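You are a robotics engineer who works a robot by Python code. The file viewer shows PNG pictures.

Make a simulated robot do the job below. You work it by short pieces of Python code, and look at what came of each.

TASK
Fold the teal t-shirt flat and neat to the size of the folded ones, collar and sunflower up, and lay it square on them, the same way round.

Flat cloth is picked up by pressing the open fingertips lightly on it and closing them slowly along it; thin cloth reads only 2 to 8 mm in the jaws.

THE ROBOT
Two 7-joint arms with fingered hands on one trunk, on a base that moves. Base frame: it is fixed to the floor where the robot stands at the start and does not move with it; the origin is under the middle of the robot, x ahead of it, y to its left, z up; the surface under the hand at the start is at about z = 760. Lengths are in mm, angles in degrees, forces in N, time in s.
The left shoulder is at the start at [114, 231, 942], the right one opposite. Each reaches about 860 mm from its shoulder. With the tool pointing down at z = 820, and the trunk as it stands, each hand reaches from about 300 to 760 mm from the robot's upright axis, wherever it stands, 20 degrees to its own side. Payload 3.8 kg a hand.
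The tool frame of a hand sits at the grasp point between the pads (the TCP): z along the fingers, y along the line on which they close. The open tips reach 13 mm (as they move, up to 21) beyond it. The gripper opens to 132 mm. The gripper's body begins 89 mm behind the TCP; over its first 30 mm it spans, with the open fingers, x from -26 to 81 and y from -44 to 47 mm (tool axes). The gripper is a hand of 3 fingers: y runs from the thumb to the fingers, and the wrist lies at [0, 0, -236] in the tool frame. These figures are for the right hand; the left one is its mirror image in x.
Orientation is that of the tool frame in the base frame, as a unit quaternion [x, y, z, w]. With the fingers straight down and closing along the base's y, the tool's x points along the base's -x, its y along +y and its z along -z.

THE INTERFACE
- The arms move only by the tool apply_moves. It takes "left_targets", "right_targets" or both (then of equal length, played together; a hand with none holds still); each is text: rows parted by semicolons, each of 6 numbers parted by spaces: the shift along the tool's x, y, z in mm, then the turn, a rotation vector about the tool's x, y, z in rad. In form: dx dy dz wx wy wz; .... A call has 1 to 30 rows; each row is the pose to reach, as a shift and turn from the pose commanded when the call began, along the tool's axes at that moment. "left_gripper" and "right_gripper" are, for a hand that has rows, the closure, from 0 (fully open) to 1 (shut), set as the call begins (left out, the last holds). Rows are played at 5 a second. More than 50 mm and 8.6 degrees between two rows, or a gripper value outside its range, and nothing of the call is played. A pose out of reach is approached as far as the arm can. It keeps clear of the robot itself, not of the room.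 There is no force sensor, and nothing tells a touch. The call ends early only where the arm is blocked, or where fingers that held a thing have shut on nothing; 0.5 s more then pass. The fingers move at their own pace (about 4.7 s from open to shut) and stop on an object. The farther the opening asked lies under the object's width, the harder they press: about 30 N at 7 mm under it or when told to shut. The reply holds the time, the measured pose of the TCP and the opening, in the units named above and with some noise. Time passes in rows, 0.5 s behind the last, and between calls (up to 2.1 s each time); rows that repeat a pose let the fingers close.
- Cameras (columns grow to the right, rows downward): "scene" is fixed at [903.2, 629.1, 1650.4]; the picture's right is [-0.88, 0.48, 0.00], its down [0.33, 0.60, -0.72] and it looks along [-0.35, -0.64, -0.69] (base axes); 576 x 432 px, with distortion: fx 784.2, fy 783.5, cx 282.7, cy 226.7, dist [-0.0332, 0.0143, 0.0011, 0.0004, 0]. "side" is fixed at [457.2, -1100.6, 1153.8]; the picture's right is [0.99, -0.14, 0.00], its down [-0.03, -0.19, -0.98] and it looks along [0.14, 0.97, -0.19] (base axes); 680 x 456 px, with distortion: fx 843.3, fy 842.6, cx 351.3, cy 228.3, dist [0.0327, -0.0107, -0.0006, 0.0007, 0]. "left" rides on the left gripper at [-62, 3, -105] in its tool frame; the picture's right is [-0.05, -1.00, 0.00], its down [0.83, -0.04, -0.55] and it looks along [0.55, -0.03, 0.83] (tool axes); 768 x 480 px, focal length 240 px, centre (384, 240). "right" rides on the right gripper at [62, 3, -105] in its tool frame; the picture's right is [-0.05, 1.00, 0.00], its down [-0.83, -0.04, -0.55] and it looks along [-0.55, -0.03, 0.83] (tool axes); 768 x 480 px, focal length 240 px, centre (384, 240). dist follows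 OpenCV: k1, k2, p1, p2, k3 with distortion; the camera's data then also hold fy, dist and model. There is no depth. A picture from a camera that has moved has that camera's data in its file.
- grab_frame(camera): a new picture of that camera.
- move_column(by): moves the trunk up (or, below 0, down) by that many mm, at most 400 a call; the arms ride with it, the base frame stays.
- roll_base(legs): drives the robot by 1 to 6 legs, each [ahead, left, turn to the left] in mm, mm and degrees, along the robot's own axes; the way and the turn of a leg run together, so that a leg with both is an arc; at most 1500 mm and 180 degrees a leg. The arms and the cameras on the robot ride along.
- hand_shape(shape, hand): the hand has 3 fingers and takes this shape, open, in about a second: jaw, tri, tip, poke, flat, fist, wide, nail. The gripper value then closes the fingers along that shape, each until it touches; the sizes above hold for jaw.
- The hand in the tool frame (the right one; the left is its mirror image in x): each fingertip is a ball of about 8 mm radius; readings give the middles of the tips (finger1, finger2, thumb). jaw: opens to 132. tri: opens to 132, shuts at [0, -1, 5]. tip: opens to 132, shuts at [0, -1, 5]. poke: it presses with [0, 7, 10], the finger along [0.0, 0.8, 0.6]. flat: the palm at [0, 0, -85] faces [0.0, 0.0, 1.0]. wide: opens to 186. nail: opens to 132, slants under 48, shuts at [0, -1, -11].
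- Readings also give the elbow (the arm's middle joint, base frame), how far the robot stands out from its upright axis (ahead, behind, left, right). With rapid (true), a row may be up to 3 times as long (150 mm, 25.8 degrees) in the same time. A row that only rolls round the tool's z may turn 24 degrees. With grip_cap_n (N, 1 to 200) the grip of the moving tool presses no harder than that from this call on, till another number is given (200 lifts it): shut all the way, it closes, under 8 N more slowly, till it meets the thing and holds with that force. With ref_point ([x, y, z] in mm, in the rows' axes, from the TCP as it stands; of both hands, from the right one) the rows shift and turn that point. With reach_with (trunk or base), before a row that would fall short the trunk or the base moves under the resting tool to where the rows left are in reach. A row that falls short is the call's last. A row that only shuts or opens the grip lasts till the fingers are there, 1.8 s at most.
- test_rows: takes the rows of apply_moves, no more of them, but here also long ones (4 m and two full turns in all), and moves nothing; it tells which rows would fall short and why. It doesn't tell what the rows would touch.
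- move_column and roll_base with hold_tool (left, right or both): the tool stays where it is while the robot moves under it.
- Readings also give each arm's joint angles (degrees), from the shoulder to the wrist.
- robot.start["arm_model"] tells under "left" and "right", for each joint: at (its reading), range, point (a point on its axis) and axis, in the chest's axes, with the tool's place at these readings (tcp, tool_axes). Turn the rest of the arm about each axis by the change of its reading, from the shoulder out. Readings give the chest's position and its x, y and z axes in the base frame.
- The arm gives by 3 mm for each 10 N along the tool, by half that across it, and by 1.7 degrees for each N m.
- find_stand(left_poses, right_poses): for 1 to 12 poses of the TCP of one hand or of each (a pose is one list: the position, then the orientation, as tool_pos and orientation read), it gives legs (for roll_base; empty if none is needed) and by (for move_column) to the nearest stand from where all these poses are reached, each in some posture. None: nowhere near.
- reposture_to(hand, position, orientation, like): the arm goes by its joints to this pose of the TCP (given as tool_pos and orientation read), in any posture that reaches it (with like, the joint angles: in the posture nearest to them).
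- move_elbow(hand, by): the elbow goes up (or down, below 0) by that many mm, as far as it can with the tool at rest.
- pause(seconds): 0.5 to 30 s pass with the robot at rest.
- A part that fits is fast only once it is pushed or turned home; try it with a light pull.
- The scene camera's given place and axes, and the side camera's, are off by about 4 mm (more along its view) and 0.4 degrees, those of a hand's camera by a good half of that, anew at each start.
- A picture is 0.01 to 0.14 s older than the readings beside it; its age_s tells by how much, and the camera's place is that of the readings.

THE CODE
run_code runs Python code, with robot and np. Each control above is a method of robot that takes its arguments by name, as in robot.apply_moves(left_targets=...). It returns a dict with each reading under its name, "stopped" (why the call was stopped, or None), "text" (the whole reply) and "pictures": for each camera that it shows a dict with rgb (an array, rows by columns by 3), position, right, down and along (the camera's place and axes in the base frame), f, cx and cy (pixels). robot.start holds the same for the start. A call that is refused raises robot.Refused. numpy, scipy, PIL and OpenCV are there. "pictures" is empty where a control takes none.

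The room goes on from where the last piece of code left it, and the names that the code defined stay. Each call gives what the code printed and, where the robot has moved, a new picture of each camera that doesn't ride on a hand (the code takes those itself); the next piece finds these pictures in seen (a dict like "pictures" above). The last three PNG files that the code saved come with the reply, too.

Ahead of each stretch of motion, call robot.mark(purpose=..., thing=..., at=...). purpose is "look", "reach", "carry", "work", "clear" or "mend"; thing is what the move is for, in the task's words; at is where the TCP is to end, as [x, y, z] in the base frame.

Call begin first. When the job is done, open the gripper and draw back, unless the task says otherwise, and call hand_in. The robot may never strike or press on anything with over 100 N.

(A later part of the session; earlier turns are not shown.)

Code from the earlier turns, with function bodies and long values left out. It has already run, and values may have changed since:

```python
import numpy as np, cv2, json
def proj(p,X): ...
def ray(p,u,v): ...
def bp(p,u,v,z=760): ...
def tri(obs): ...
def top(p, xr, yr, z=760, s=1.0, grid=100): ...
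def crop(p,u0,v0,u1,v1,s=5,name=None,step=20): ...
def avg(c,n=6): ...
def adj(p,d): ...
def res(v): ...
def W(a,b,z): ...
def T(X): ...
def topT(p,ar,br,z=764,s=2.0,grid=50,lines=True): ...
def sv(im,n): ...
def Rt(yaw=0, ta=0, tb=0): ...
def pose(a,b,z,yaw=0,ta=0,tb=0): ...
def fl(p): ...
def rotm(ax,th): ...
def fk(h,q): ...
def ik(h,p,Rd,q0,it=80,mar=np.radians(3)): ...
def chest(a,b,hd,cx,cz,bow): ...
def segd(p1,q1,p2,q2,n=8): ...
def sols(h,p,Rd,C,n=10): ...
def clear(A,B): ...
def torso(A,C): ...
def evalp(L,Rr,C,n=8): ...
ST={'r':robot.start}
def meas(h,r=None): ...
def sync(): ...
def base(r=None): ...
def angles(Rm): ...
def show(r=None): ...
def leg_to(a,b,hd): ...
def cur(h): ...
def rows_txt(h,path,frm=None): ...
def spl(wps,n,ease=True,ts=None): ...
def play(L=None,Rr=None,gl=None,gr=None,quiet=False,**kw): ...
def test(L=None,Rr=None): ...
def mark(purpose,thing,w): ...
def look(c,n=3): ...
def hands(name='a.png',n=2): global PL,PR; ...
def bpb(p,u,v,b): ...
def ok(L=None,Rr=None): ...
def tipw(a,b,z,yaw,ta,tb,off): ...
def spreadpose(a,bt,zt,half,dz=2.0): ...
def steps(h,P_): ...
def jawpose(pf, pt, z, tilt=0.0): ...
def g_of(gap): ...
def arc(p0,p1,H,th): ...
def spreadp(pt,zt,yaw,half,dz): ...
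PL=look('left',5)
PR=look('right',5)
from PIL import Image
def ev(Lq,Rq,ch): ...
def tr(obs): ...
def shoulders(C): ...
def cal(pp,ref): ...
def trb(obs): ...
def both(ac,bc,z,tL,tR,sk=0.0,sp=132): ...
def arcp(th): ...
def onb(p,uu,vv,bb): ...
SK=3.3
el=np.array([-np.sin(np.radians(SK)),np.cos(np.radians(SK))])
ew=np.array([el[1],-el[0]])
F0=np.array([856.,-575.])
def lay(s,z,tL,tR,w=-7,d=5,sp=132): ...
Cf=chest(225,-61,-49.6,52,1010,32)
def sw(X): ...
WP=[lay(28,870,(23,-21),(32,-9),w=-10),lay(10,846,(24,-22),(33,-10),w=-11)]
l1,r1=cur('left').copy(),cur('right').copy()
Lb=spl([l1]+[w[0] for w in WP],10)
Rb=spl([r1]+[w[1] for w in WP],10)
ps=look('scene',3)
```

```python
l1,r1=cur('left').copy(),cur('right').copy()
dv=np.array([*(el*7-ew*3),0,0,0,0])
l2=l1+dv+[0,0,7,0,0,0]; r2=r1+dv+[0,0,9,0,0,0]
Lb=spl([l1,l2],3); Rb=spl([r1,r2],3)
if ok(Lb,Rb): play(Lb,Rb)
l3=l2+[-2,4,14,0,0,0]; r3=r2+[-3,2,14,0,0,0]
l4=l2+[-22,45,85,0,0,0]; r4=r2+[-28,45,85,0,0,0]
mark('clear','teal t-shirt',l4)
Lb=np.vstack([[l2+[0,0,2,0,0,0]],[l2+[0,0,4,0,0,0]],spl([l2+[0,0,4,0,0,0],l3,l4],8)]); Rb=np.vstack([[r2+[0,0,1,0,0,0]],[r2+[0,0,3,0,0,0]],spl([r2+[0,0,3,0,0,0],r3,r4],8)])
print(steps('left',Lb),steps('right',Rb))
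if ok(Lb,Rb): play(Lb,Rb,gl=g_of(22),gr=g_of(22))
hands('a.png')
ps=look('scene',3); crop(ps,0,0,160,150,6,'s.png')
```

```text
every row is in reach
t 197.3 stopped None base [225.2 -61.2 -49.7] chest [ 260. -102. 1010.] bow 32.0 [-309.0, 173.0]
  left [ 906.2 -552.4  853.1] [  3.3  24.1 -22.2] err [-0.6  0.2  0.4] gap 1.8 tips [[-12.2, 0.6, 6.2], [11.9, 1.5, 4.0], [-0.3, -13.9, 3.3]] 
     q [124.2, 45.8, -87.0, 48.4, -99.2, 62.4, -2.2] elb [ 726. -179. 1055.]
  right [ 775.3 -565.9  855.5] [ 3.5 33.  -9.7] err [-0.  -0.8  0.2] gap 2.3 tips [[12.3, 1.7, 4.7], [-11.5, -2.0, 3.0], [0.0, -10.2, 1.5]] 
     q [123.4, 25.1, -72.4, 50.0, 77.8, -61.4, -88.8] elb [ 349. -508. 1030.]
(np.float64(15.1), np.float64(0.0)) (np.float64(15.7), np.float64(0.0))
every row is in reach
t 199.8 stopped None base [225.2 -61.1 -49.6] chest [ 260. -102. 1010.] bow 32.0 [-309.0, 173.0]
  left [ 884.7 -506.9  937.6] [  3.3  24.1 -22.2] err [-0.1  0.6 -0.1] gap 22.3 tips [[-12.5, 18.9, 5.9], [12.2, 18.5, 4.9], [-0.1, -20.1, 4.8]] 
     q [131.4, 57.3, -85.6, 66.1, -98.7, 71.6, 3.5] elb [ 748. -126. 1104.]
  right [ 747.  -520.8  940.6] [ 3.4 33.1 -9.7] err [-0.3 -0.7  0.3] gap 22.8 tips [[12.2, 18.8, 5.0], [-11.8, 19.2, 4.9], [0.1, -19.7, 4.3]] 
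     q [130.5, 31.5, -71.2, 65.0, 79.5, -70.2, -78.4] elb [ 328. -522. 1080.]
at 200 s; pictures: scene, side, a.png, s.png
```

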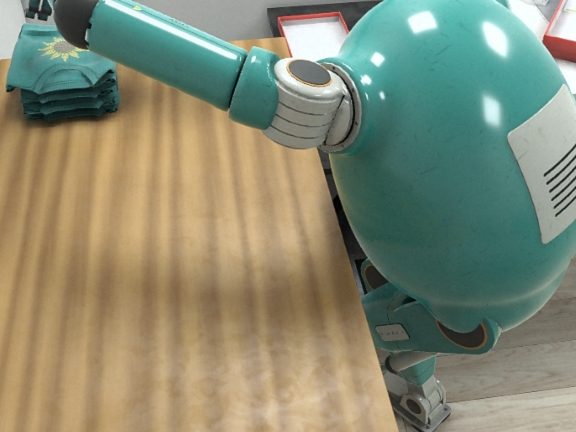

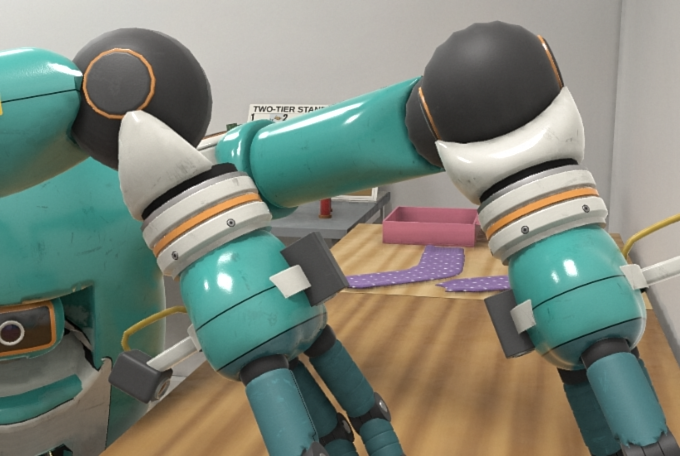

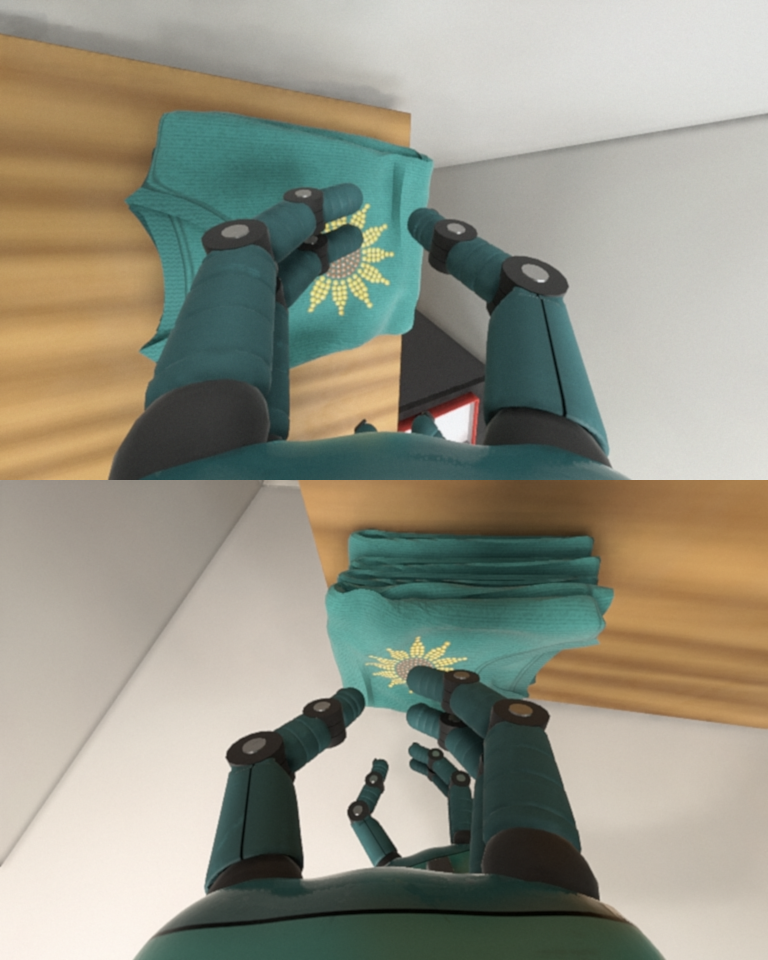

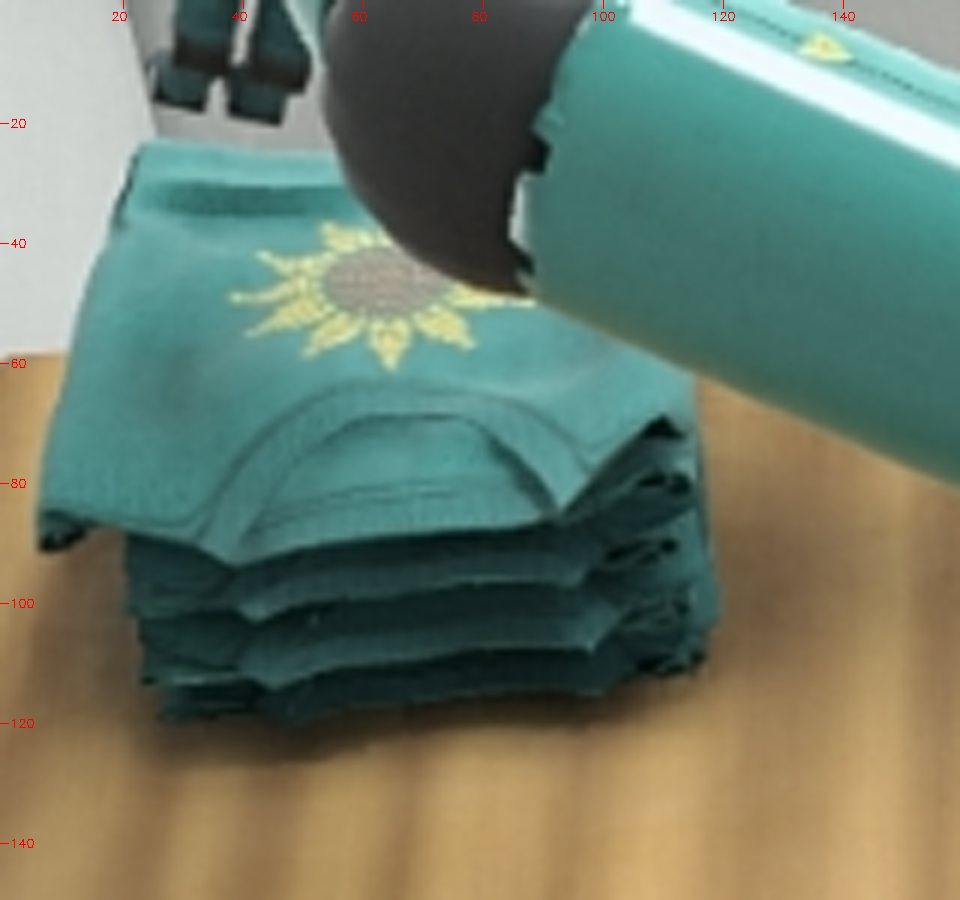

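```python
crop(PL,110,95,450,385,3,'a.png'); crop(PR,310,35,630,245,3.4,'b.png')
```

```text
at 200 s; pictures: a.png, b.png
```

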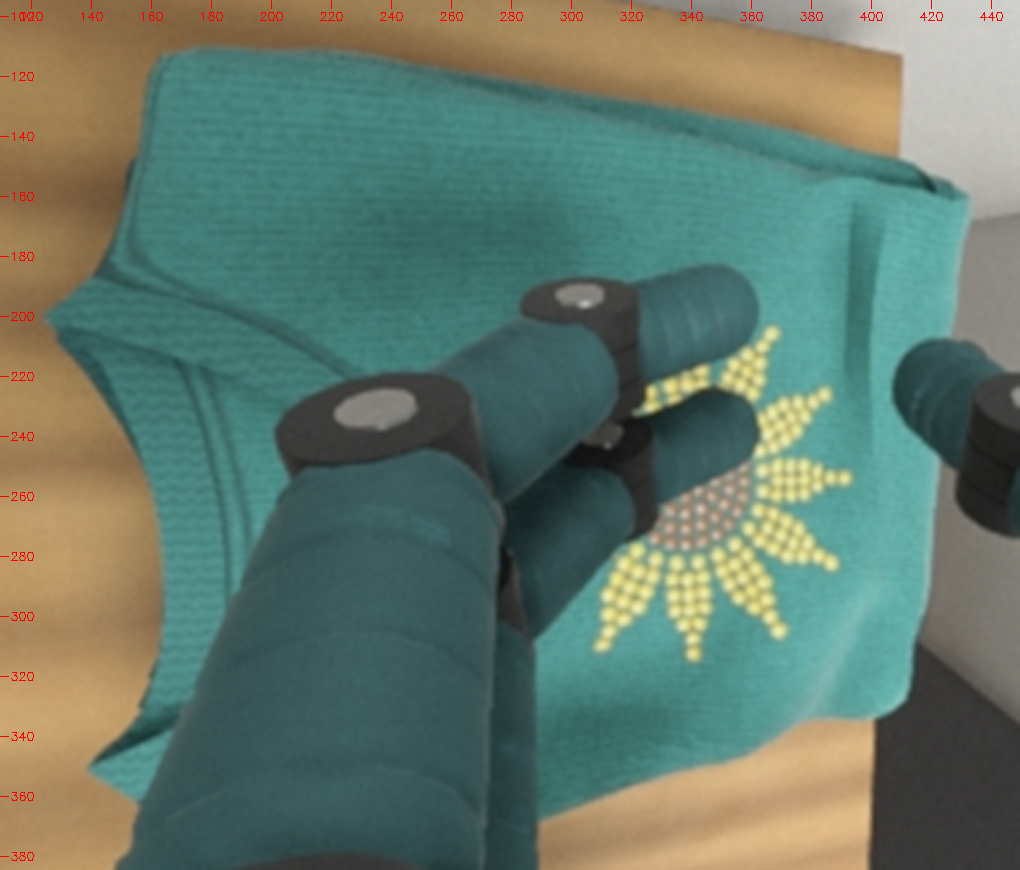

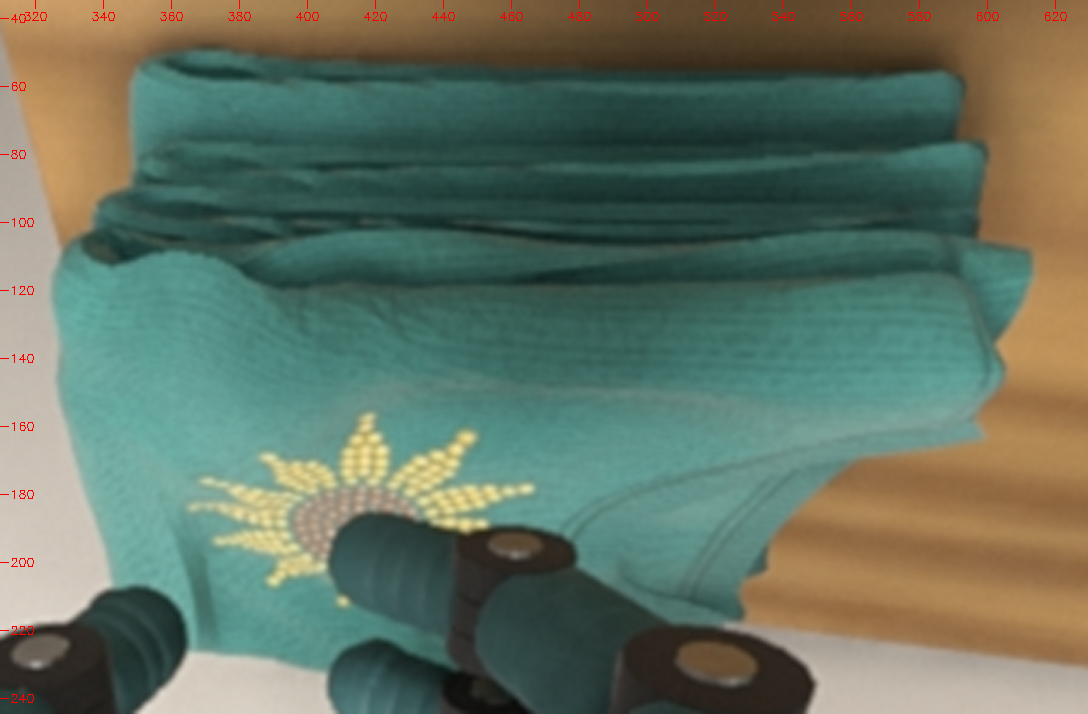

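```python
for nm,ob in (('far tip',[(ps,39,93.5),(PL,124,200),(PR,528,216)]),('near tip',[(ps,92.5,85),(PL,139,351),(PR,599,163)]),('far sh',[(ps,7.5,84.5),(PL,162,115)]),('near sh top',[(ps,110,68),(PR,604,143)]),
 ('near hem',[(ps,114,80),(PR,612,110)]),('far fold',[(ps,23,24),(PL,432,161)]),('near fold',[(PL,411,327),(PR,327,113)]),('petal far',[(ps,38,49.5),(PL,367,206)]),('petal fold',[(PL,391,254),(PR,367,184)]),('petal near',[(PL,341,313),(PR,418,157)]),('petal near2',[(PL,310,310),(PR,447,163)]),('petal near0',[(PL,370,305),(PR,389,169)])):
    X_,e_=tr(ob); print(nm,sw(X_),e_.ravel())
print('L far edge',[[sw(T(bp(PL,uu,vv,z))) for z in (815,828)] for uu,vv in ((175,110),(230,112),(300,125),(370,140),(410,149))])
print('R near edge hem',[[sw(T(bp(PR,uu,vv,z))) for z in (815,822)] for uu,vv in ((335,104),(420,103),(500,107),(570,102))])
print('R near edge stack',[[sw(T(bp(PR,uu,vv,z))) for z in (800,808)] for uu,vv in ((340,96),(420,98),(500,98),(590,96))])
```

```text
far tip [206.  51. 826.] [-1.  -1.5  4.3 -2.2  4.1 -2.1]
near tip [214. -51. 836.] [ 0.4 -1.8  1.7 -6.6  5.6 -2.4]
far sh [178. 105. 831.] [ 0.7  0.1 -0.6 -2. ]
near sh top [190. -84. 851.] [-0.8 -0.5  2.1 -2.6]
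near hem [196. -89. 827.] [-0.4 -0.2  1.1 -1.4]
far fold [-30.  80. 841.] [ 1.2 -0.2 -0.2 -2.6]
near fold [ -1. -93. 845.] [-0.9  0.  -1.2  0.5]
petal far [ 35.  46. 818.] [  4.9  -1.7  -3.1 -10.1]
petal fold [ 18.  -9. 845.] [ 1.1 -0.   1.  -0.3]
petal near [ 71. -57. 848.] [ 1.6 -0.4  1.7 -0.2]
petal near2 [ 96. -48. 845.] [ 2.5 -0.8  2.5 -0.1]
petal near0 [ 47. -51. 857.] [ 1.  -0.1  1.  -0.2]
L far edge [[array([174., 112., 815.]), array([171., 109., 828.])], [array([140., 114., 815.]), array([138., 110., 828.])], [array([ 89., 108., 815.]), array([ 90., 105., 828.])], [array([ 25.,  99., 815.]), array([ 30.,  97., 828.])], [array([-20.,  93., 815.]), array([-13.,  90., 828.])]]
R near edge hem [[array([ -6., -78., 815.]), array([ -2., -83., 822.])], [array([ 67., -81., 815.]), array([ 67., -86., 822.])], [array([128., -79., 815.]), array([126., -84., 822.])], [array([174., -84., 815.]), array([170., -89., 822.])]]
R near edge stack [[array([ -6., -74., 800.]), array([ -2., -80., 808.])], [array([ 65., -74., 800.]), array([ 66., -80., 808.])], [array([129., -75., 800.]), array([127., -81., 808.])], [array([192., -78., 800.]), array([188., -84., 808.])]]
at 200 s; pictures: none, as the robot has not moved
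```

```python
def patpose(s,w,zb,ta,tb,half=19.5,yaw=SK):
    M=Rt(yaw,ta,tb)
    offs=[np.array(o) for o in ((12,half-0.5,5),(-12,half-0.5,5),(0,-half-0.5,4))]
    ds=[T(M@o) for o in offs]
    d_=min(ds,key=lambda x:x[2])
    c_=F0+el*s+ew*w
    return np.array([c_[0]-d_[0],c_[1]-d_[1],zb+8-d_[2],yaw,ta,tb])
def hop(p0_,p1_,up=38,n=8):
    zt=max(p1_[2]+up,min(p0_[2],p1_[2]+up))
    a_=p0_.copy(); a_[2]=max(p0_[2],0)+ (up*0.75 if p0_[2]<p1_[2]+20 else -0.3*(p0_[2]-zt))
    if p0_[2]>=p1_[2]+20: a_[[0,1,3,4,5]]=(0.55*p0_+0.45*p1_)[[0,1,3,4,5]]
    else: a_[[0,1,3,4,5]]=(0.93*p0_+0.07*p1_)[[0,1,3,4,5]]
    b_=p1_.copy(); b_[2]+=up*0.8; b_[[0,1,3,4,5]]=(0.03*p0_+0.97*p1_)[[0,1,3,4,5]]
    return np.vstack([spl([p0_,a_,b_,p1_],n),[p1_]])
PT=[(patpose(-2,62,826,27,-27),patpose(10,-68,826,35,-14)),(patpose(8,18,826,22,-22),patpose(65,-66,826,31,-6)),(patpose(75,25,826,14,-12),patpose(120,-66,826,28,-2)),(patpose(140,35,826,8,-4),patpose(172,-70,826,26,0))]
l1,r1=cur('left').copy(),cur('right').copy()
LL=[];RR=[]
for pl,pr in PT:
    print(np.round(pl),np.round(pr),evalp(pl,pr,Cf))
    LL.append(hop(l1,pl)); RR.append(hop(r1,pr)); l1,r1=pl,pr
print(ok(np.vstack(LL[:3]),np.vstack(RR[:3])))
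print(np.round(RR[1]))
```

```text
[ 926. -586.  852.    3.   27.  -27.] [ 794. -585.  850.    3.   35.  -14.] e0/0 c29 d612/600
[ 883. -580.  850.    3.   22.  -22.] [ 795. -531.  847.    3.   31.   -6.] e0/0 c-0 d606/603
[ 888. -515.  846.    3.   14.  -12.] [ 792. -477.  845.    3.   28.   -2.] e0/0 c8 d606/599
[ 895. -451.  842.    3.    8.   -4.] [ 786. -426.  844.    3.   26.    0.] e0/0 c22 d601/588
every row is in reach
True
[[ 794. -584.  863.    3.   35.  -14.]
 [ 794. -582.  877.    3.   35.  -14.]
 [ 794. -574.  878.    3.   34.  -12.]
 [ 794. -556.  878.    3.   33.  -10.]
 [ 794. -538.  878.    3.   32.   -7.]
 [ 794. -532.  876.    3.   31.   -6.]
 [ 794. -531.  861.    3.   31.   -6.]
 [ 795. -531.  847.    3.   31.   -6.]
 [ 795. -531.  847.    3.   31.   -6.]]
at 200 s; pictures: scene, side
```

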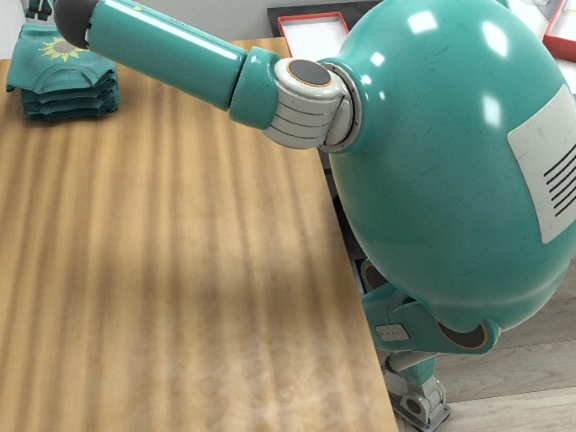

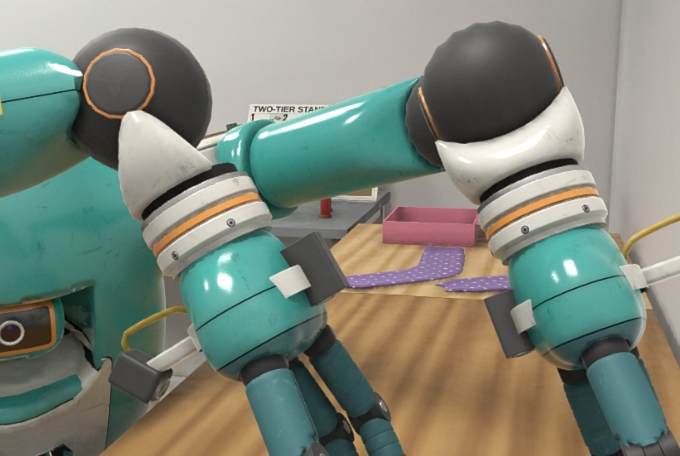

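```python
pl,pr=patpose(0,60,827,27,-27),patpose(12,-68,827,35,-14)
mark('work','teal t-shirt: pat it flat',pl)
Lb,Rb=hop(cur('left').copy(),pl,n=9),hop(cur('right').copy(),pr,n=9)
print(steps('left',Lb),steps('right',Rb))
if ok(Lb,Rb): play(Lb,Rb)
hands('a0.png')
pl2,pr2=patpose(8,32,827,22,-22),patpose(58,-70,827,31,-6)
print(evalp(pl2,pr2,Cf))
L2_,R2_=hop(pl,pl2),hop(pr,pr2)
if ok(L2_,R2_): play(L2_[:5],R2_[:5])
hands('a.png')
ps=look('scene',3); crop(ps,0,0,160,150,6,'s.png')
```

```text
(np.float64(20.5), np.float64(1.1)) (np.float64(19.7), np.float64(0.9))
every row is in reach
t 202.3 stopped None base [225.2 -61.1 -49.6] chest [ 259. -101. 1010.] bow 31.9 [-309.0, 173.0]
  left [ 923.2 -583.4  854.6] [  3.4  27.2 -26.8] err [-0.2  0.9  2. ] gap 21.9 tips [[-12.2, 19.3, 5.3], [12.0, 16.9, 5.3], [-0.1, -20.1, 4.8]] 
     q [122.7, 39.8, -84.9, 37.1, -101.1, 56.3, -6.4] elb [ 708. -204. 1040.]
  right [ 794.6 -580.9  855.1] [  3.3  35.4 -13.7] err [0.6 1.7 4.6] gap 22.3 tips [[12.1, 17.3, 4.3], [-11.8, 19.2, 4.9], [0.1, -19.7, 4.3]] 
     q [123.4, 21.2, -72.1, 43.2, 73.9, -58.0, -90.7] elb [ 364. -494. 1025.]
e0/0 c13 d614/603
every row is in reach
t 203.8 stopped None base [225.2 -61.2 -49.6] chest [ 260. -102. 1009.] bow 32.0 [-309.0, 173.0]
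  left [ 897.9 -579.2  881.4] [  3.4  22.6 -22.4] err [-0.3  0.5  0.3] gap 22.1 tips [[-12.2, 19.3, 5.3], [11.8, 18.3, 5.0], [-0.1, -20.1, 4.8]] 
     q [126.6, 37.0, -83.0, 32.0, -96.6, 65.8, -11.3] elb [ 692. -218. 1058.]
  right [ 791.4 -543.2  878.7] [ 3.4 31.5 -7.1] err [0.1 0.4 0.2] gap 22.5 tips [[11.7, 18.0, 5.8], [-11.8, 19.2, 4.9], [0.1, -19.7, 4.3]] 
     q [127.2, 19.0, -70.1, 39.6, 82.0, -65.2, -93.7] elb [ 373. -478. 1044.]
at 204 s; pictures: scene, side, a0.png, a.png, s.png
```

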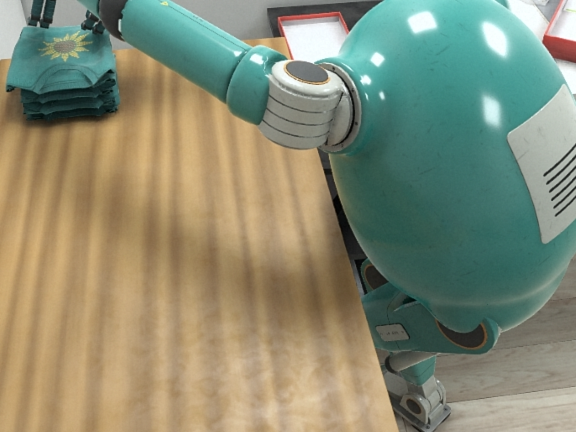

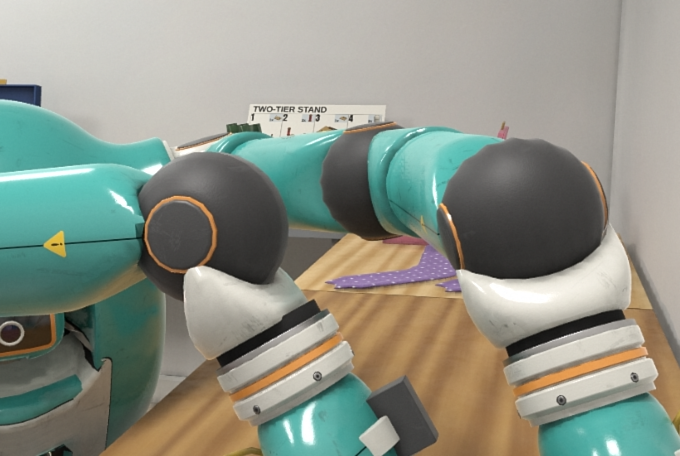

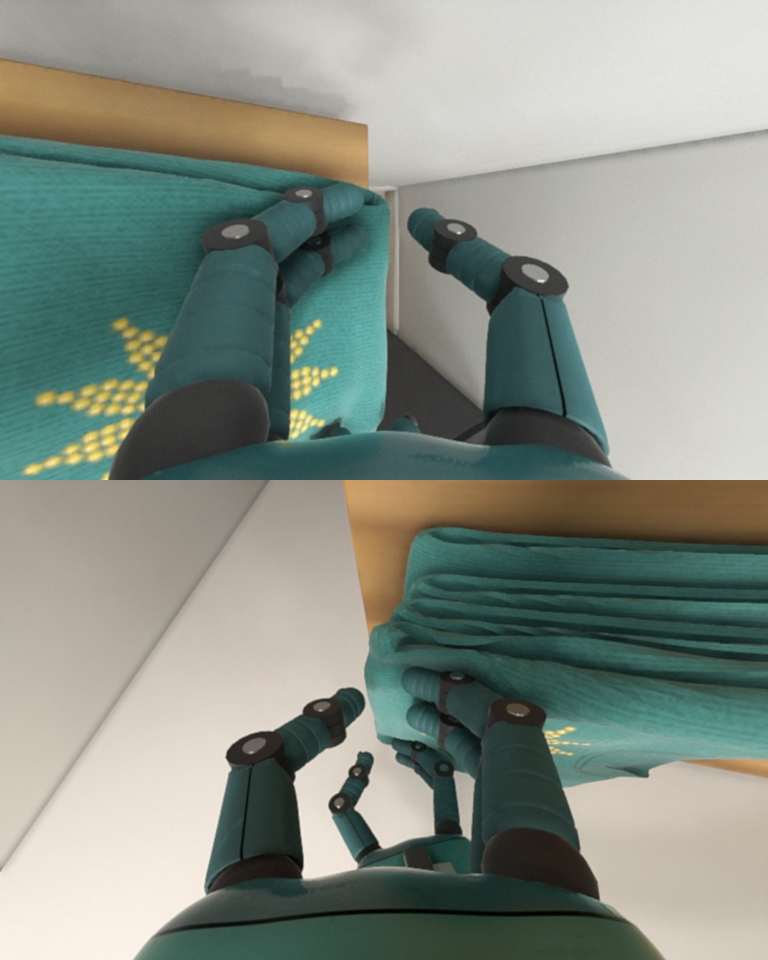

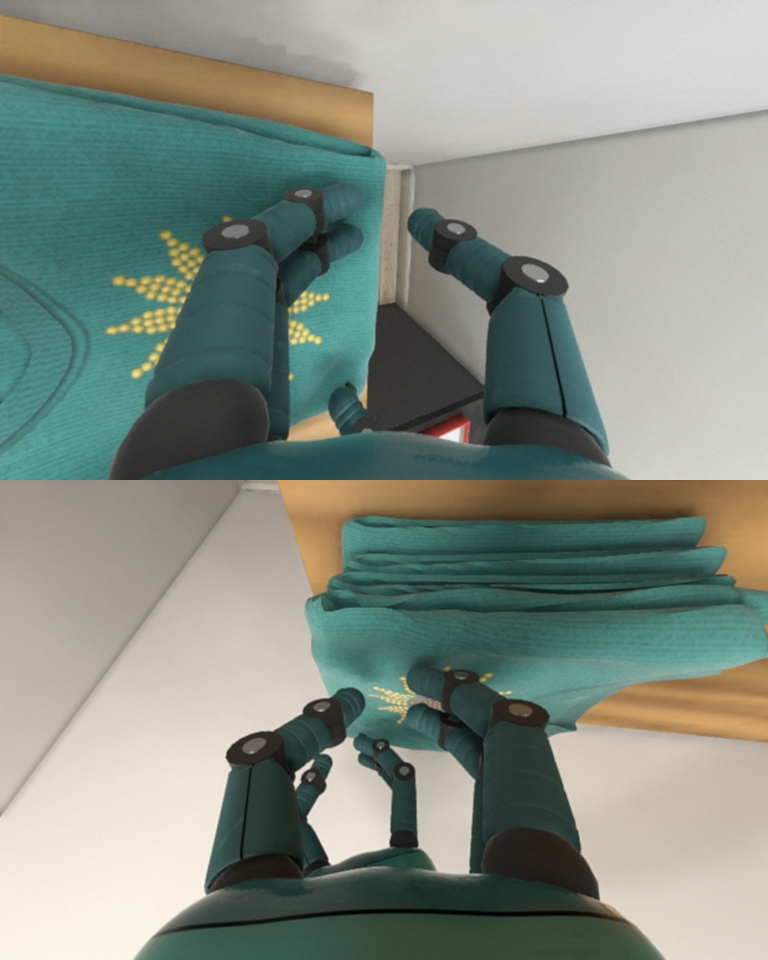

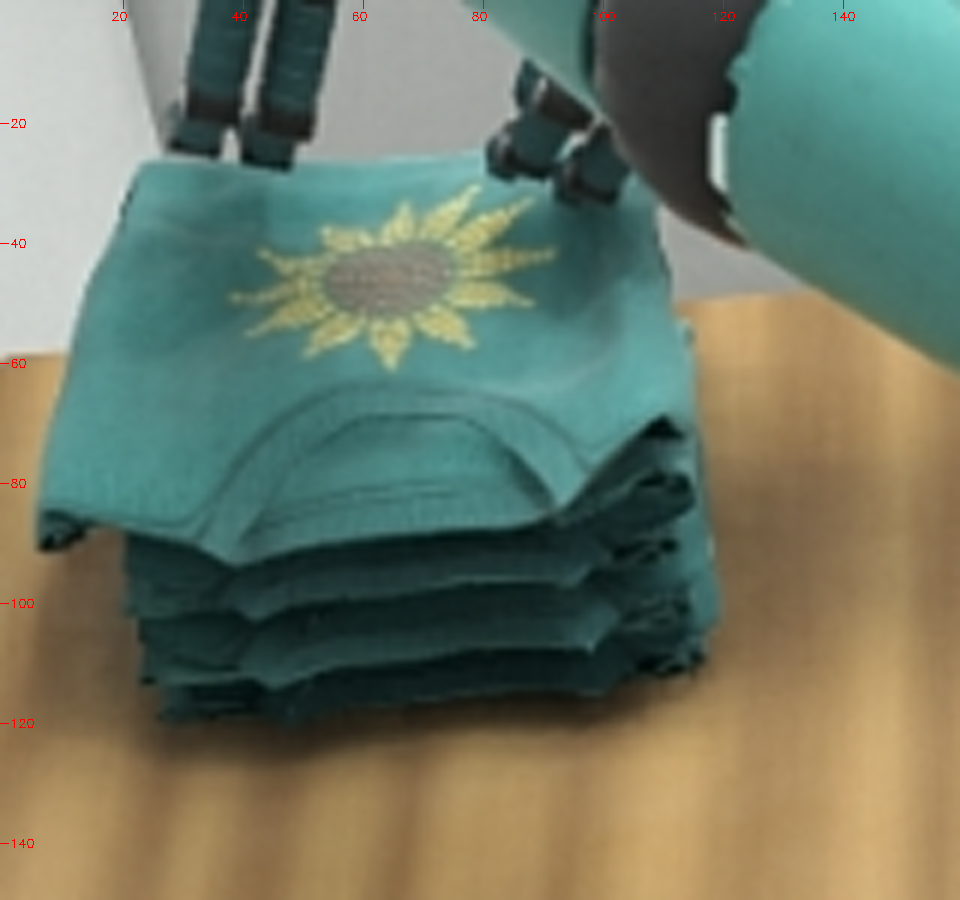

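```python
pl2,pr2=patpose(8,32,829,22,-22),patpose(58,-70,828,31,-6)
PT=[(patpose(95,45,831,16,-13),patpose(100,-64,828,29,-3)),(patpose(135,48,831,11,-7),patpose(140,-68,828,27,-1)),(patpose(165,55,831,10,-4),patpose(176,-70,828,26,0))]
LL=[np.vstack([spl([cur('left').copy(),pl2+[0,0,24,0,0,0],pl2],4),[pl2]])]; RR=[np.vstack([spl([cur('right').copy(),pr2+[0,0,24,0,0,0],pr2],4),[pr2]])]
l1,r1=pl2,pr2
for pl,pr in PT:
    print(evalp(pl,pr,Cf))
    LL.append(hop(l1,pl,up=34,n=7)); RR.append(hop(r1,pr,up=34,n=7)); l1,r1=pl,pr
if ok(np.vstack(LL),np.vstack(RR)):
    for a_,b_ in zip(LL,RR):
        r=play(a_,b_)
        if ST['r']['stopped']: break
    l1,r1=cur('left').copy(),cur('right').copy()
    le=np.array([915,-415,930,SK,12,-5.]); re=np.array([750,-430,930,SK,27,0.])
    Lb=spl([l1,l1+[0,0,30,0,0,0],le],7); Rb=spl([r1,r1+[-2,0,30,0,0,0],re],7)
    if ok(Lb,Rb): play(Lb,Rb)
hands('a.png')
ps=look('scene',3); crop(ps,0,0,160,150,6,'s.png')
```

```text
e0/0 c18 d593/603
e0/0 c27 d596/595
e0/0 c37 d589/587
every row is in reach
t 206.0 stopped None base [225.2 -61.2 -49.6] chest [ 259. -102. 1009.] bow 32.0 [-309.0, 173.0]
  left [ 896.  -579.7  852.8] [  3.4  22.1 -21.9] err [-0.5 -0.4  0.1] gap 22.3 tips [[-12.2, 19.3, 5.3], [11.8, 18.3, 5.0], [-0.1, -20.1, 4.8]] 
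     q [124.2, 36.3, -83.3, 32.1, -96.9, 64.1, -10.7] elb [ 692. -219. 1044.]
  right [ 790.9 -537.8  853.7] [ 3.1 31.3 -6.2] err [-0.   0.6  4.9] gap 21.9 tips [[12.1, 17.8, 5.0], [-11.8, 19.2, 4.9], [0.1, -19.7, 4.3]] 
     q [124.8, 18.7, -70.0, 40.9, 80.9, -63.7, -92.6] elb [ 373. -481. 1029.]
t 208.1 stopped None base [225.2 -61.1 -49.6] chest [ 259. -102. 1011.] bow 31.9 [-309.0, 173.0]
  left [ 905.8 -494.1  851.2] [  3.2  16.3 -13.3] err [-0.3 -0.2 -0.1] gap 22.5 tips [[-12.2, 19.3, 5.3], [11.8, 18.3, 5.0], [-0.1, -20.1, 4.8]] 
     q [124.7, 49.9, -86.2, 48.7, -90.9, 73.5, -9.6] elb [ 739. -160. 1064.]
  right [ 795.  -495.5  852.7] [ 3.4 29.3 -3.1] err [-0.2  1.2  5.1] gap 22.1 tips [[12.1, 17.8, 5.0], [-11.8, 19.2, 4.9], [0.1, -19.7, 4.3]] 
     q [125.8, 15.9, -70.2, 41.0, 82.9, -66.0, -90.0] elb [ 383. -466. 1033.]
t 210.3 stopped None base [225.2 -61.2 -49.6] chest [ 259. -102. 1011.] bow 31.9 [-309.0, 173.0]
  left [ 907.8 -454.8  848.5] [ 3.2 11.  -7.1] err [-0.1  0.1 -0.1] gap 22.3 tips [[-12.2, 19.3, 5.3], [11.8, 18.3, 5.0], [-0.1, -20.1, 4.8]] 
     q [124.4, 51.4, -85.4, 46.2, -87.1, 81.5, -14.5] elb [ 743. -154. 1065.]
  right [ 789.  -456.6  851.3] [ 3.2 27.2 -0.9] err [-0.4  0.7  4.6] gap 22.8 tips [[12.4, 17.4, 3.9], [-11.8, 19.2, 4.9], [0.1, -19.7, 4.3]] 
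     q [125.6, 15.4, -68.9, 46.0, 82.2, -69.1, -84.7] elb [ 384. -464. 1031.]
t 212.1 stopped None base [225.2 -61.1 -49.6] chest [ 259. -102. 1009.] bow 32.0 [-309.0, 173.0]
  left [ 913.1 -424.8  847.3] [ 3.  10.2 -4.1] err [-0.2  0.1 -0.1] gap 22.3 tips [[-12.2, 19.3, 5.3], [11.8, 18.3, 5.0], [-0.1, -20.1, 4.8]] 
     q [124.2, 55.3, -85.5, 50.5, -87.0, 84.2, -14.5] elb [ 752. -134. 1066.]
  right [ 785.  -420.8  850.4] [ 3.2 26.3  0.1] err [-0.6  0.8  4.2] gap 22.5 tips [[12.1, 18.2, 4.5], [-11.8, 19.2, 4.9], [0.1, -19.7, 4.3]] 
     q [126.8, 15.0, -71.0, 50.6, 83.4, -69.7, -79.1] elb [ 386. -461. 1035.]
every row is in reach
t 214.1 stopped None base [225.2 -61.2 -49.6] chest [ 260. -103. 1007.] bow 32.2 [-309.0, 173.0]
  left [ 914.9 -415.7  929.8] [ 3.5 12.  -5. ] err [-0.1 -0.7 -0.2] gap 22.3 tips [[-12.2, 19.3, 5.3], [11.8, 18.3, 5.0], [-0.1, -20.1, 4.8]] 
     q [131.9, 57.1, -84.5, 49.6, -87.5, 91.3, -15.7] elb [ 748. -127. 1103.]
  right [ 749.3 -430.4  931.1] [ 3.3 27.2 -0.3] err [-0.7 -0.4  1.1] gap 22.3 tips [[11.7, 19.2, 5.1], [-11.8, 19.2, 4.9], [0.1, -19.7, 4.3]] 
     q [132.1, 24.5, -68.4, 62.6, 86.6, -76.0, -74.6] elb [ 355. -493. 1077.]
at 214 s; pictures: scene, side, a.png, s.png
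```

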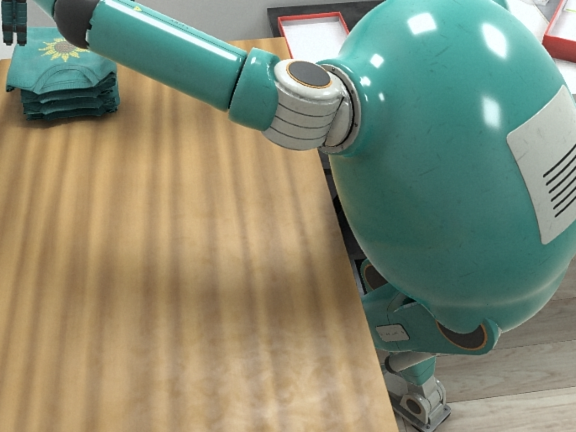

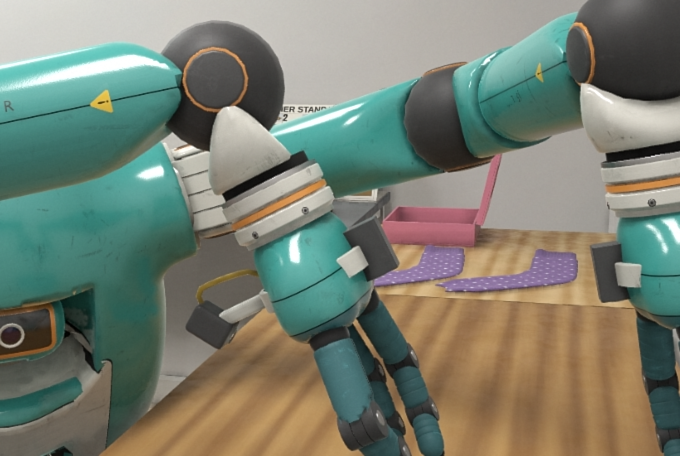

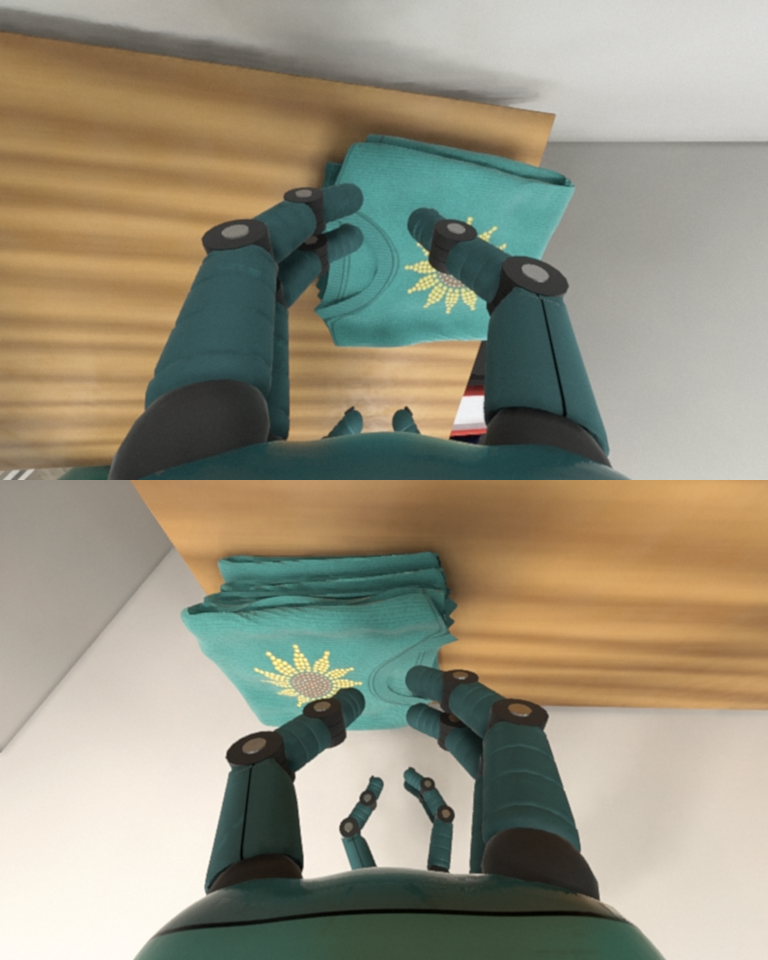

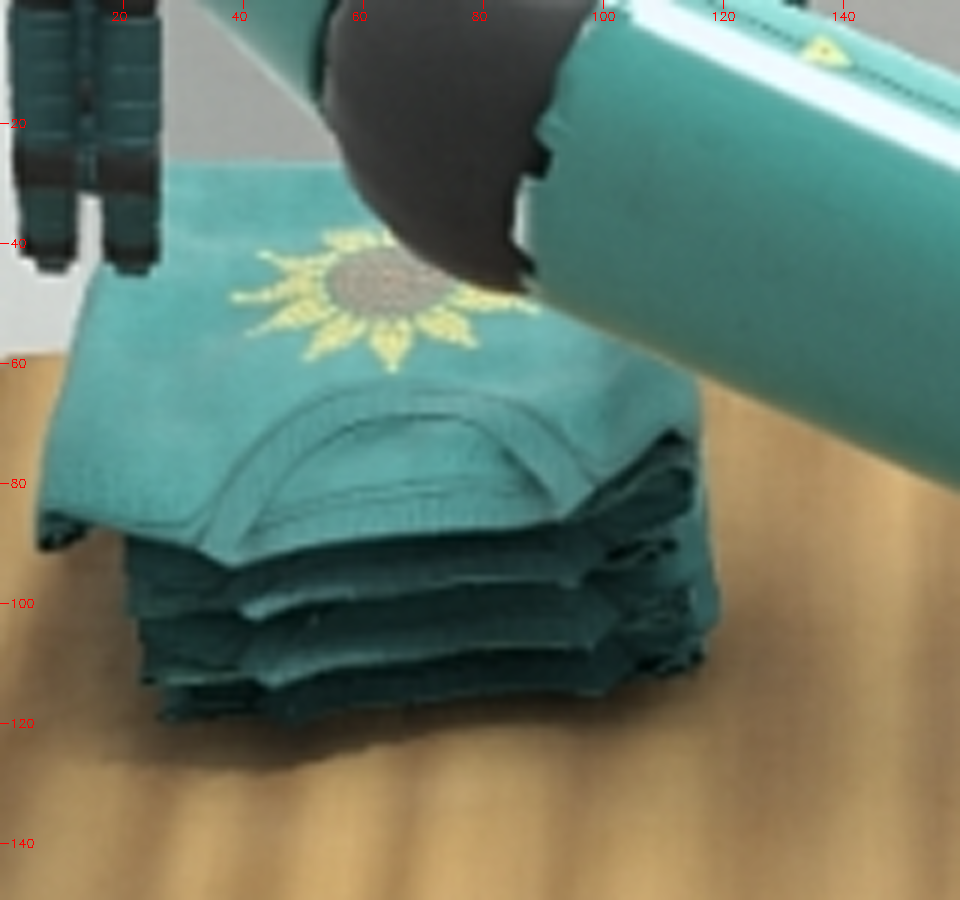

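```python
crop(PL,300,120,590,360,3.6,'a.png'); crop(PR,165,55,475,265,3.5,'b.png')
PLs,PRs,pss=PL,PR,ps
```

```text
at 214 s; pictures: a.png, b.png
```

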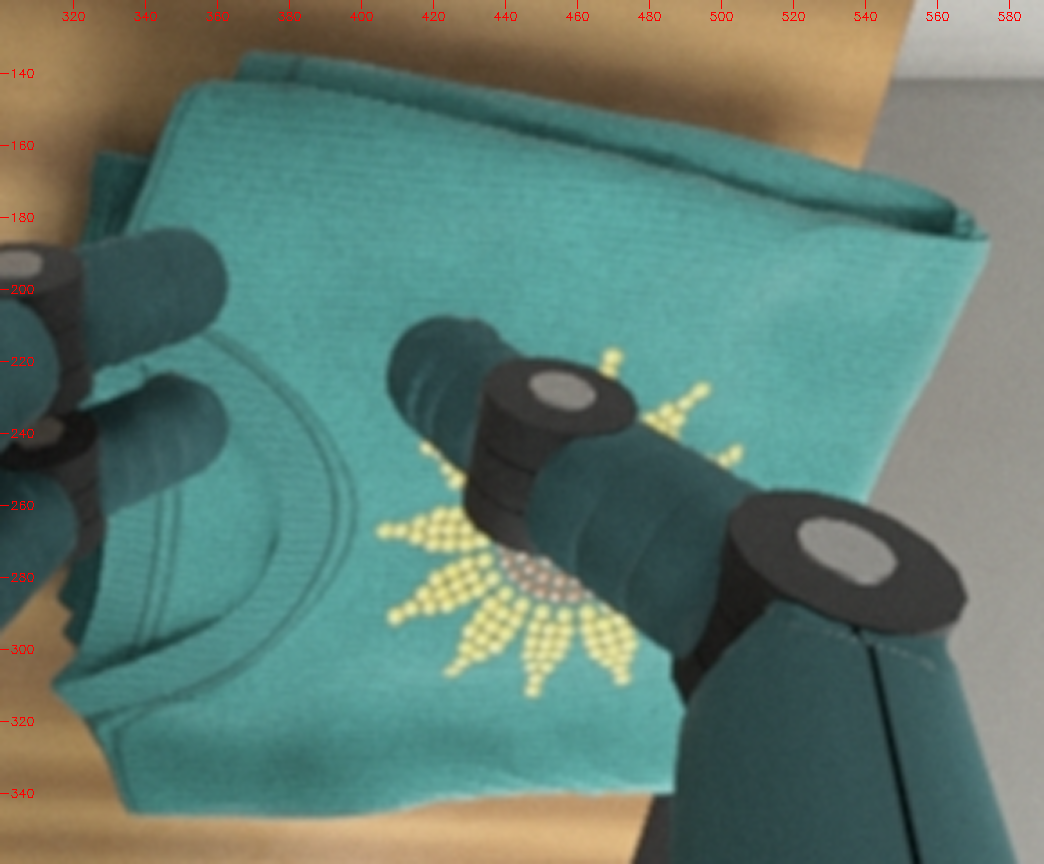

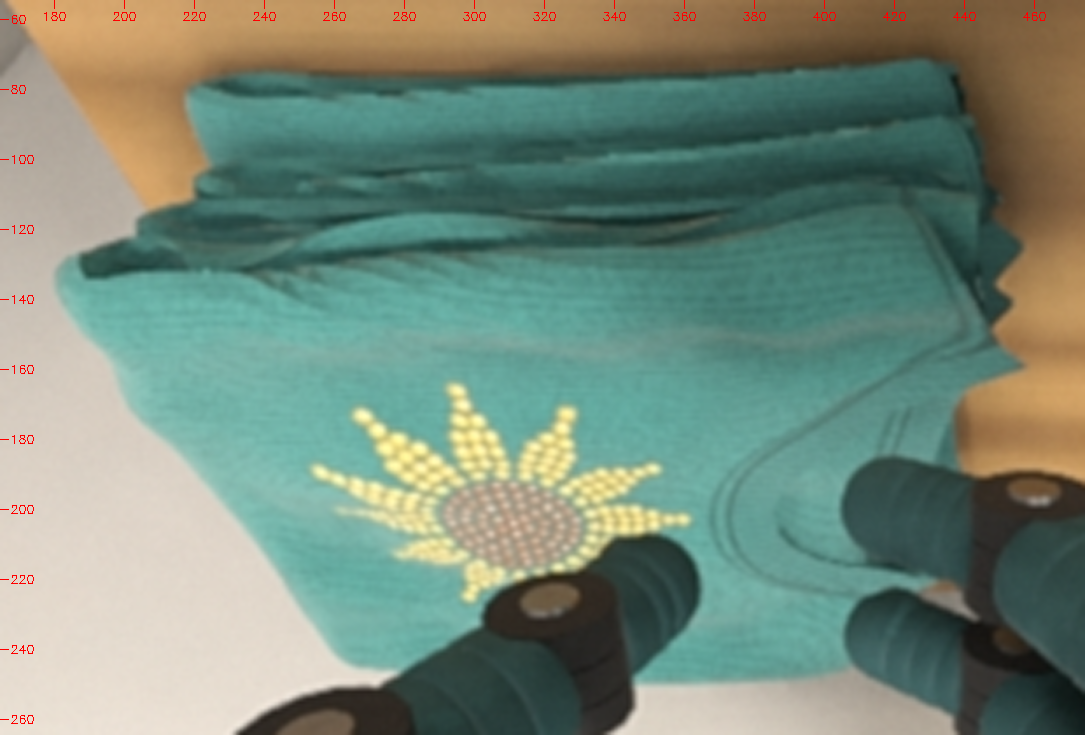

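```python
for nm,ob in (('petal collar',[(PL,406,267),(PR,360,203)]),('p2',[(PL,409,291),(PR,351,188.5)]),('p3',[(PL,425,306),(PR,326.5,172.5)]),('p4',[(PL,447.5,311),(PR,295,166)]),('p5',[(PL,472.5,308),(PR,268,173)]),
 ('p far',[(PL,469.5,219),(ps,38.5,49)]),('p far2',[(PL,494,228),(ps,43,42),(PR,299,224.5)]),('near tip',[(PL,314,310),(PR,457,159),(ps,93,85.5)]),('near sh',[(PL,335,345),(PR,422,113),(ps,113,70)]),('far sh',[(PL,353,144),(ps,7.5,84.5)]),('far hem',[(PL,368,135),(ps,6.5,90.5)]),('far fold',[(PL,574,186),(PR,263,244)]),('collar low',[(PL,398,262),(PR,368,204),(ps,67,63)]),('stack far hem',[(PL,326,162),(ps,21,101)])):
    X_,e_=tr(ob); print(nm,sw(X_),e_.ravel())
print('near fold',[sw(T(bp(PR,181,132,z))) for z in (825,835,845)])
print('stack near fold',[sw(T(bp(PR,203,118,z))) for z in (800,808)])
print('L far edge',[[sw(T(bp(PL,uu,vv,z))) for z in (815,825)] for uu,vv in ((370,134),(440,145),(500,156),(540,168),(569,179))])
```

```text
petal collar [121.  -3. 841.] [ 1.   0.1  0.9 -0.2]
p2 [116. -29. 844.] [ 1.   0.1  1.  -0.2]
p3 [ 98. -49. 842.] [ 0.5  0.1  0.6 -0.1]
p4 [ 72. -57. 841.] [ 0.1  0.1  0.1 -0. ]
p5 [ 46. -52. 844.] [-0.3 -0.1 -0.3  0.2]
p far [ 66.  48. 837.] [-1.3 -3.2  1.3 -1.1]
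p far2 [ 40.  40. 837.] [-0.9 -3.3  1.3 -1.5  0.7 -0.4]
near tip [213. -52. 834.] [ 0.7 -3.4  2.6 -1.1  0.7 -1.6]
near sh [184. -95. 840.] [ 7.7 -3.1 11.5  5.8  2.3 -0. ]
far sh [173. 106. 829.] [-0.2 -1.   0.4 -0.1]
far hem [160. 114. 808.] [-0.1 -0.6  0.3 -0.1]
far fold [-26.  79. 843.] [-0.8 -0.1 -0.4  0.3]
collar low [129.  -1. 837.] [ 0.2  1.2  1.  -3.2 -1.7 -1.1]
stack far hem [198.  88. 805.] [ 0.3  1.1 -0.5  0.2]
near fold [array([-16., -82., 825.]), array([ -6., -89., 835.]), array([  4., -96., 845.])]
stack near fold [array([-11., -77., 800.]), array([ -4., -82., 808.])]
L far edge [[array([158., 114., 815.]), array([159., 114., 825.])], [array([ 94., 108., 815.]), array([ 98., 108., 825.])], [array([ 34., 101., 815.]), array([ 40., 101., 825.])], [array([-10.,  92., 815.]), array([ -2.,  92., 825.])], [array([-45.,  82., 815.]), array([-36.,  83., 825.])]]
at 214 s; pictures: none, as the robot has not moved
```

```python
def plane2(p,uv1,uv2):
    def dr(uv):
        o=ray(p,*uv); return o[1] if isinstance(o,tuple) else o
    n_=np.cross(dr(uv1),dr(uv2)); n_/=np.linalg.norm(n_); return T(n_),n_@np.array(p['position'])
n1,d1=plane2(PL,(560,141.5),(760,141.5)); n2,d2=plane2(PR,(170,69),(5,266))
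print(n1,n2)
for z in (300,700):
    print('corner',np.linalg.solve(np.array([n1[:2],n2[:2]]),[d1-n1[2]*z,d2-n2[2]*z]))
pd=look('side',3)
n3,d3=plane2(pd,(622,5),(610,225)); print(n3,[ (bb,(d3-n3[1]*bb-n3[2]*900)/n3[0]) for bb in (1200,1500,1800)])
print('table far edge',[np.round(T(bp(PL,uu,vv,761))) for uu,vv in ((10,34),(280,72),(554,114))])
Image.fromarray(PL['rgb'].astype(np.uint8)[:240]).resize((1536,480),Image.LANCZOS).save('a.png')
```

```text
[-9.94657091e-01 -1.03234046e-01 -5.95624684e-05] [-0.86028451 -0.5097986  -0.0039943 ]
corner [ 1022.50121111 -1061.44773436]
corner [ 1022.86651454 -1065.19820854]
[-0.99621321  0.0866076  -0.00763935] [(1200, np.float64(998.2887276278394)), (1500, np.float64(1024.3697695652643)), (1800, np.float64(1050.450811502689))]
table far edge [array([1007., -108.,  761.]), array([1008., -323.,  761.]), array([1005., -618.,  761.])]
at 214 s; pictures: a.png
```

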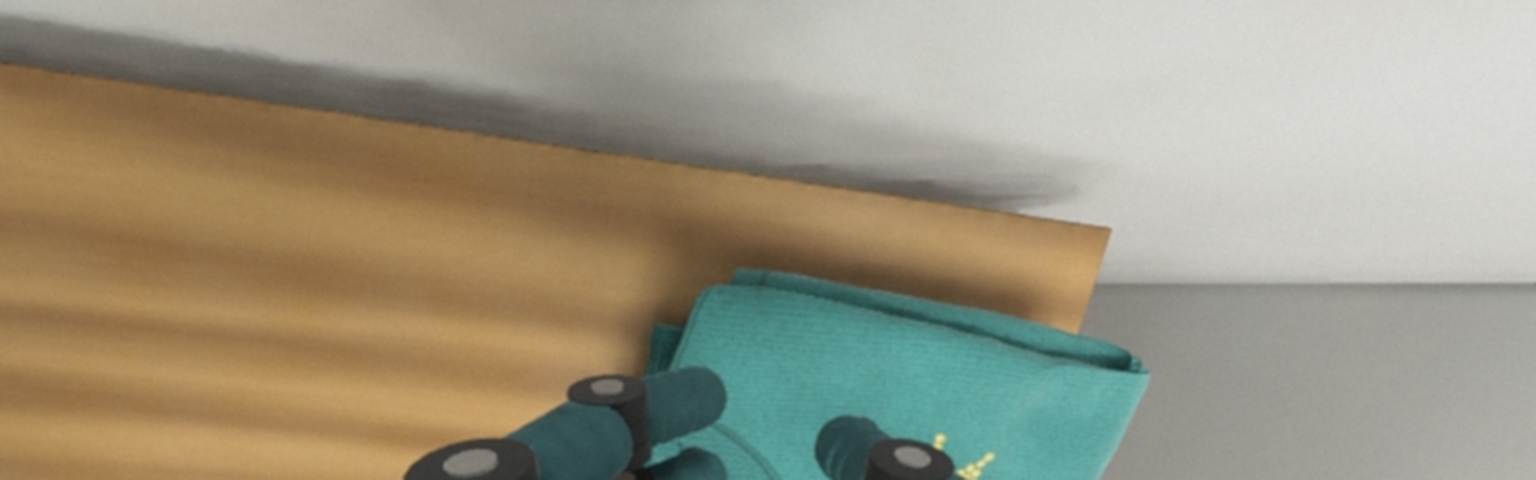

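```python
HF=33.5
def fence(h,s,w,z,yaw,ta,tb):
    M=Rt(yaw,ta,tb)
    ds=[T(M@np.array(o)) for o in ((12,HF,5),(-12,HF,5))]
    d_=min(ds,key=lambda x:x[0]) if h=='left' else max(ds,key=lambda x:x[0])
    c_=F0+el*s+ew*w
    q=np.array([c_[0]-d_[0],c_[1]-d_[1],z-d_[2],yaw,ta,tb])
    return q
def balls(q):
    M=Rt(*q[3:]); return [sw(q[:3]+T(M@np.array(o))) for o in ((12,HF,5),(-12,HF,5),(0,-HF-0.5,4))]
def amax(q):
    M=Rt(*q[3:]); return max((q[:3]+T(M@np.array(o)))[0] for o in [(-88,y_,z_) for y_ in (-18,22) for z_ in (-100,-130)]+[(-22,y_,z_) for y_,z_ in ((42,5),(55,-15),(70,-45))])
LF0=fence('left',146,127,816,-6,32,0); LF1=fence('left',146,108,818,-6,32,0)
RF0=fence('right',168,-114,831,13,26,0); RF1=fence('right',168,-99,831,13,26,0)
for q in (LF0,LF1,RF0,RF1): print(np.round(q),balls(q))
l1,r1=cur('left').copy(),cur('right').copy()
La=spl([l1,[940,-438,895,-1,24,-2],LF0+[-12,0,36,0,0,0],LF0+[-3,0,16,0,0,0],LF0],12)
Ra=spl([r1,(r1+RF0)/2+[-4,0,10,0,0,0],RF0+[-4,0,30,0,0,0],RF0+[-1,0,13,0,0,0],RF0],12)
print([round(amax(q)) for q in La]); print(steps('left',La),steps('right',Ra))
print(evalp(LF0,RF0,Cf)); print(ok(np.vstack([La,[LF1]]),np.vstack([Ra,[RF1]])))
```

```text
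[ 979. -457.  825.   -6.   32.    0.] [array([146., 127., 816.]), array([142., 147., 829.]), array([ 78., 127., 819.])]
[ 960. -458.  827.   -6.   32.    0.] [array([146., 108., 818.]), array([142., 128., 831.]), array([ 78., 108., 821.])]
[ 727. -449.  834.   13.   26.    0.] [array([ 164., -135.,  821.]), array([ 168., -114.,  831.]), array([  99., -115.,  833.])]
[ 742. -448.  834.   13.   26.    0.] [array([ 164., -120.,  821.]), array([168., -99., 831.]), array([  99., -100.,  833.])]
[980, 980, 979, 979, 980, 981, 982, 984, 991, 998, 1002, 1004]
(np.float64(15.7), np.float64(3.7)) (np.float64(11.4), np.float64(2.0))
e0/0 c89 d609/536
every row is in reach
True
at 214 s; pictures: scene, side
```

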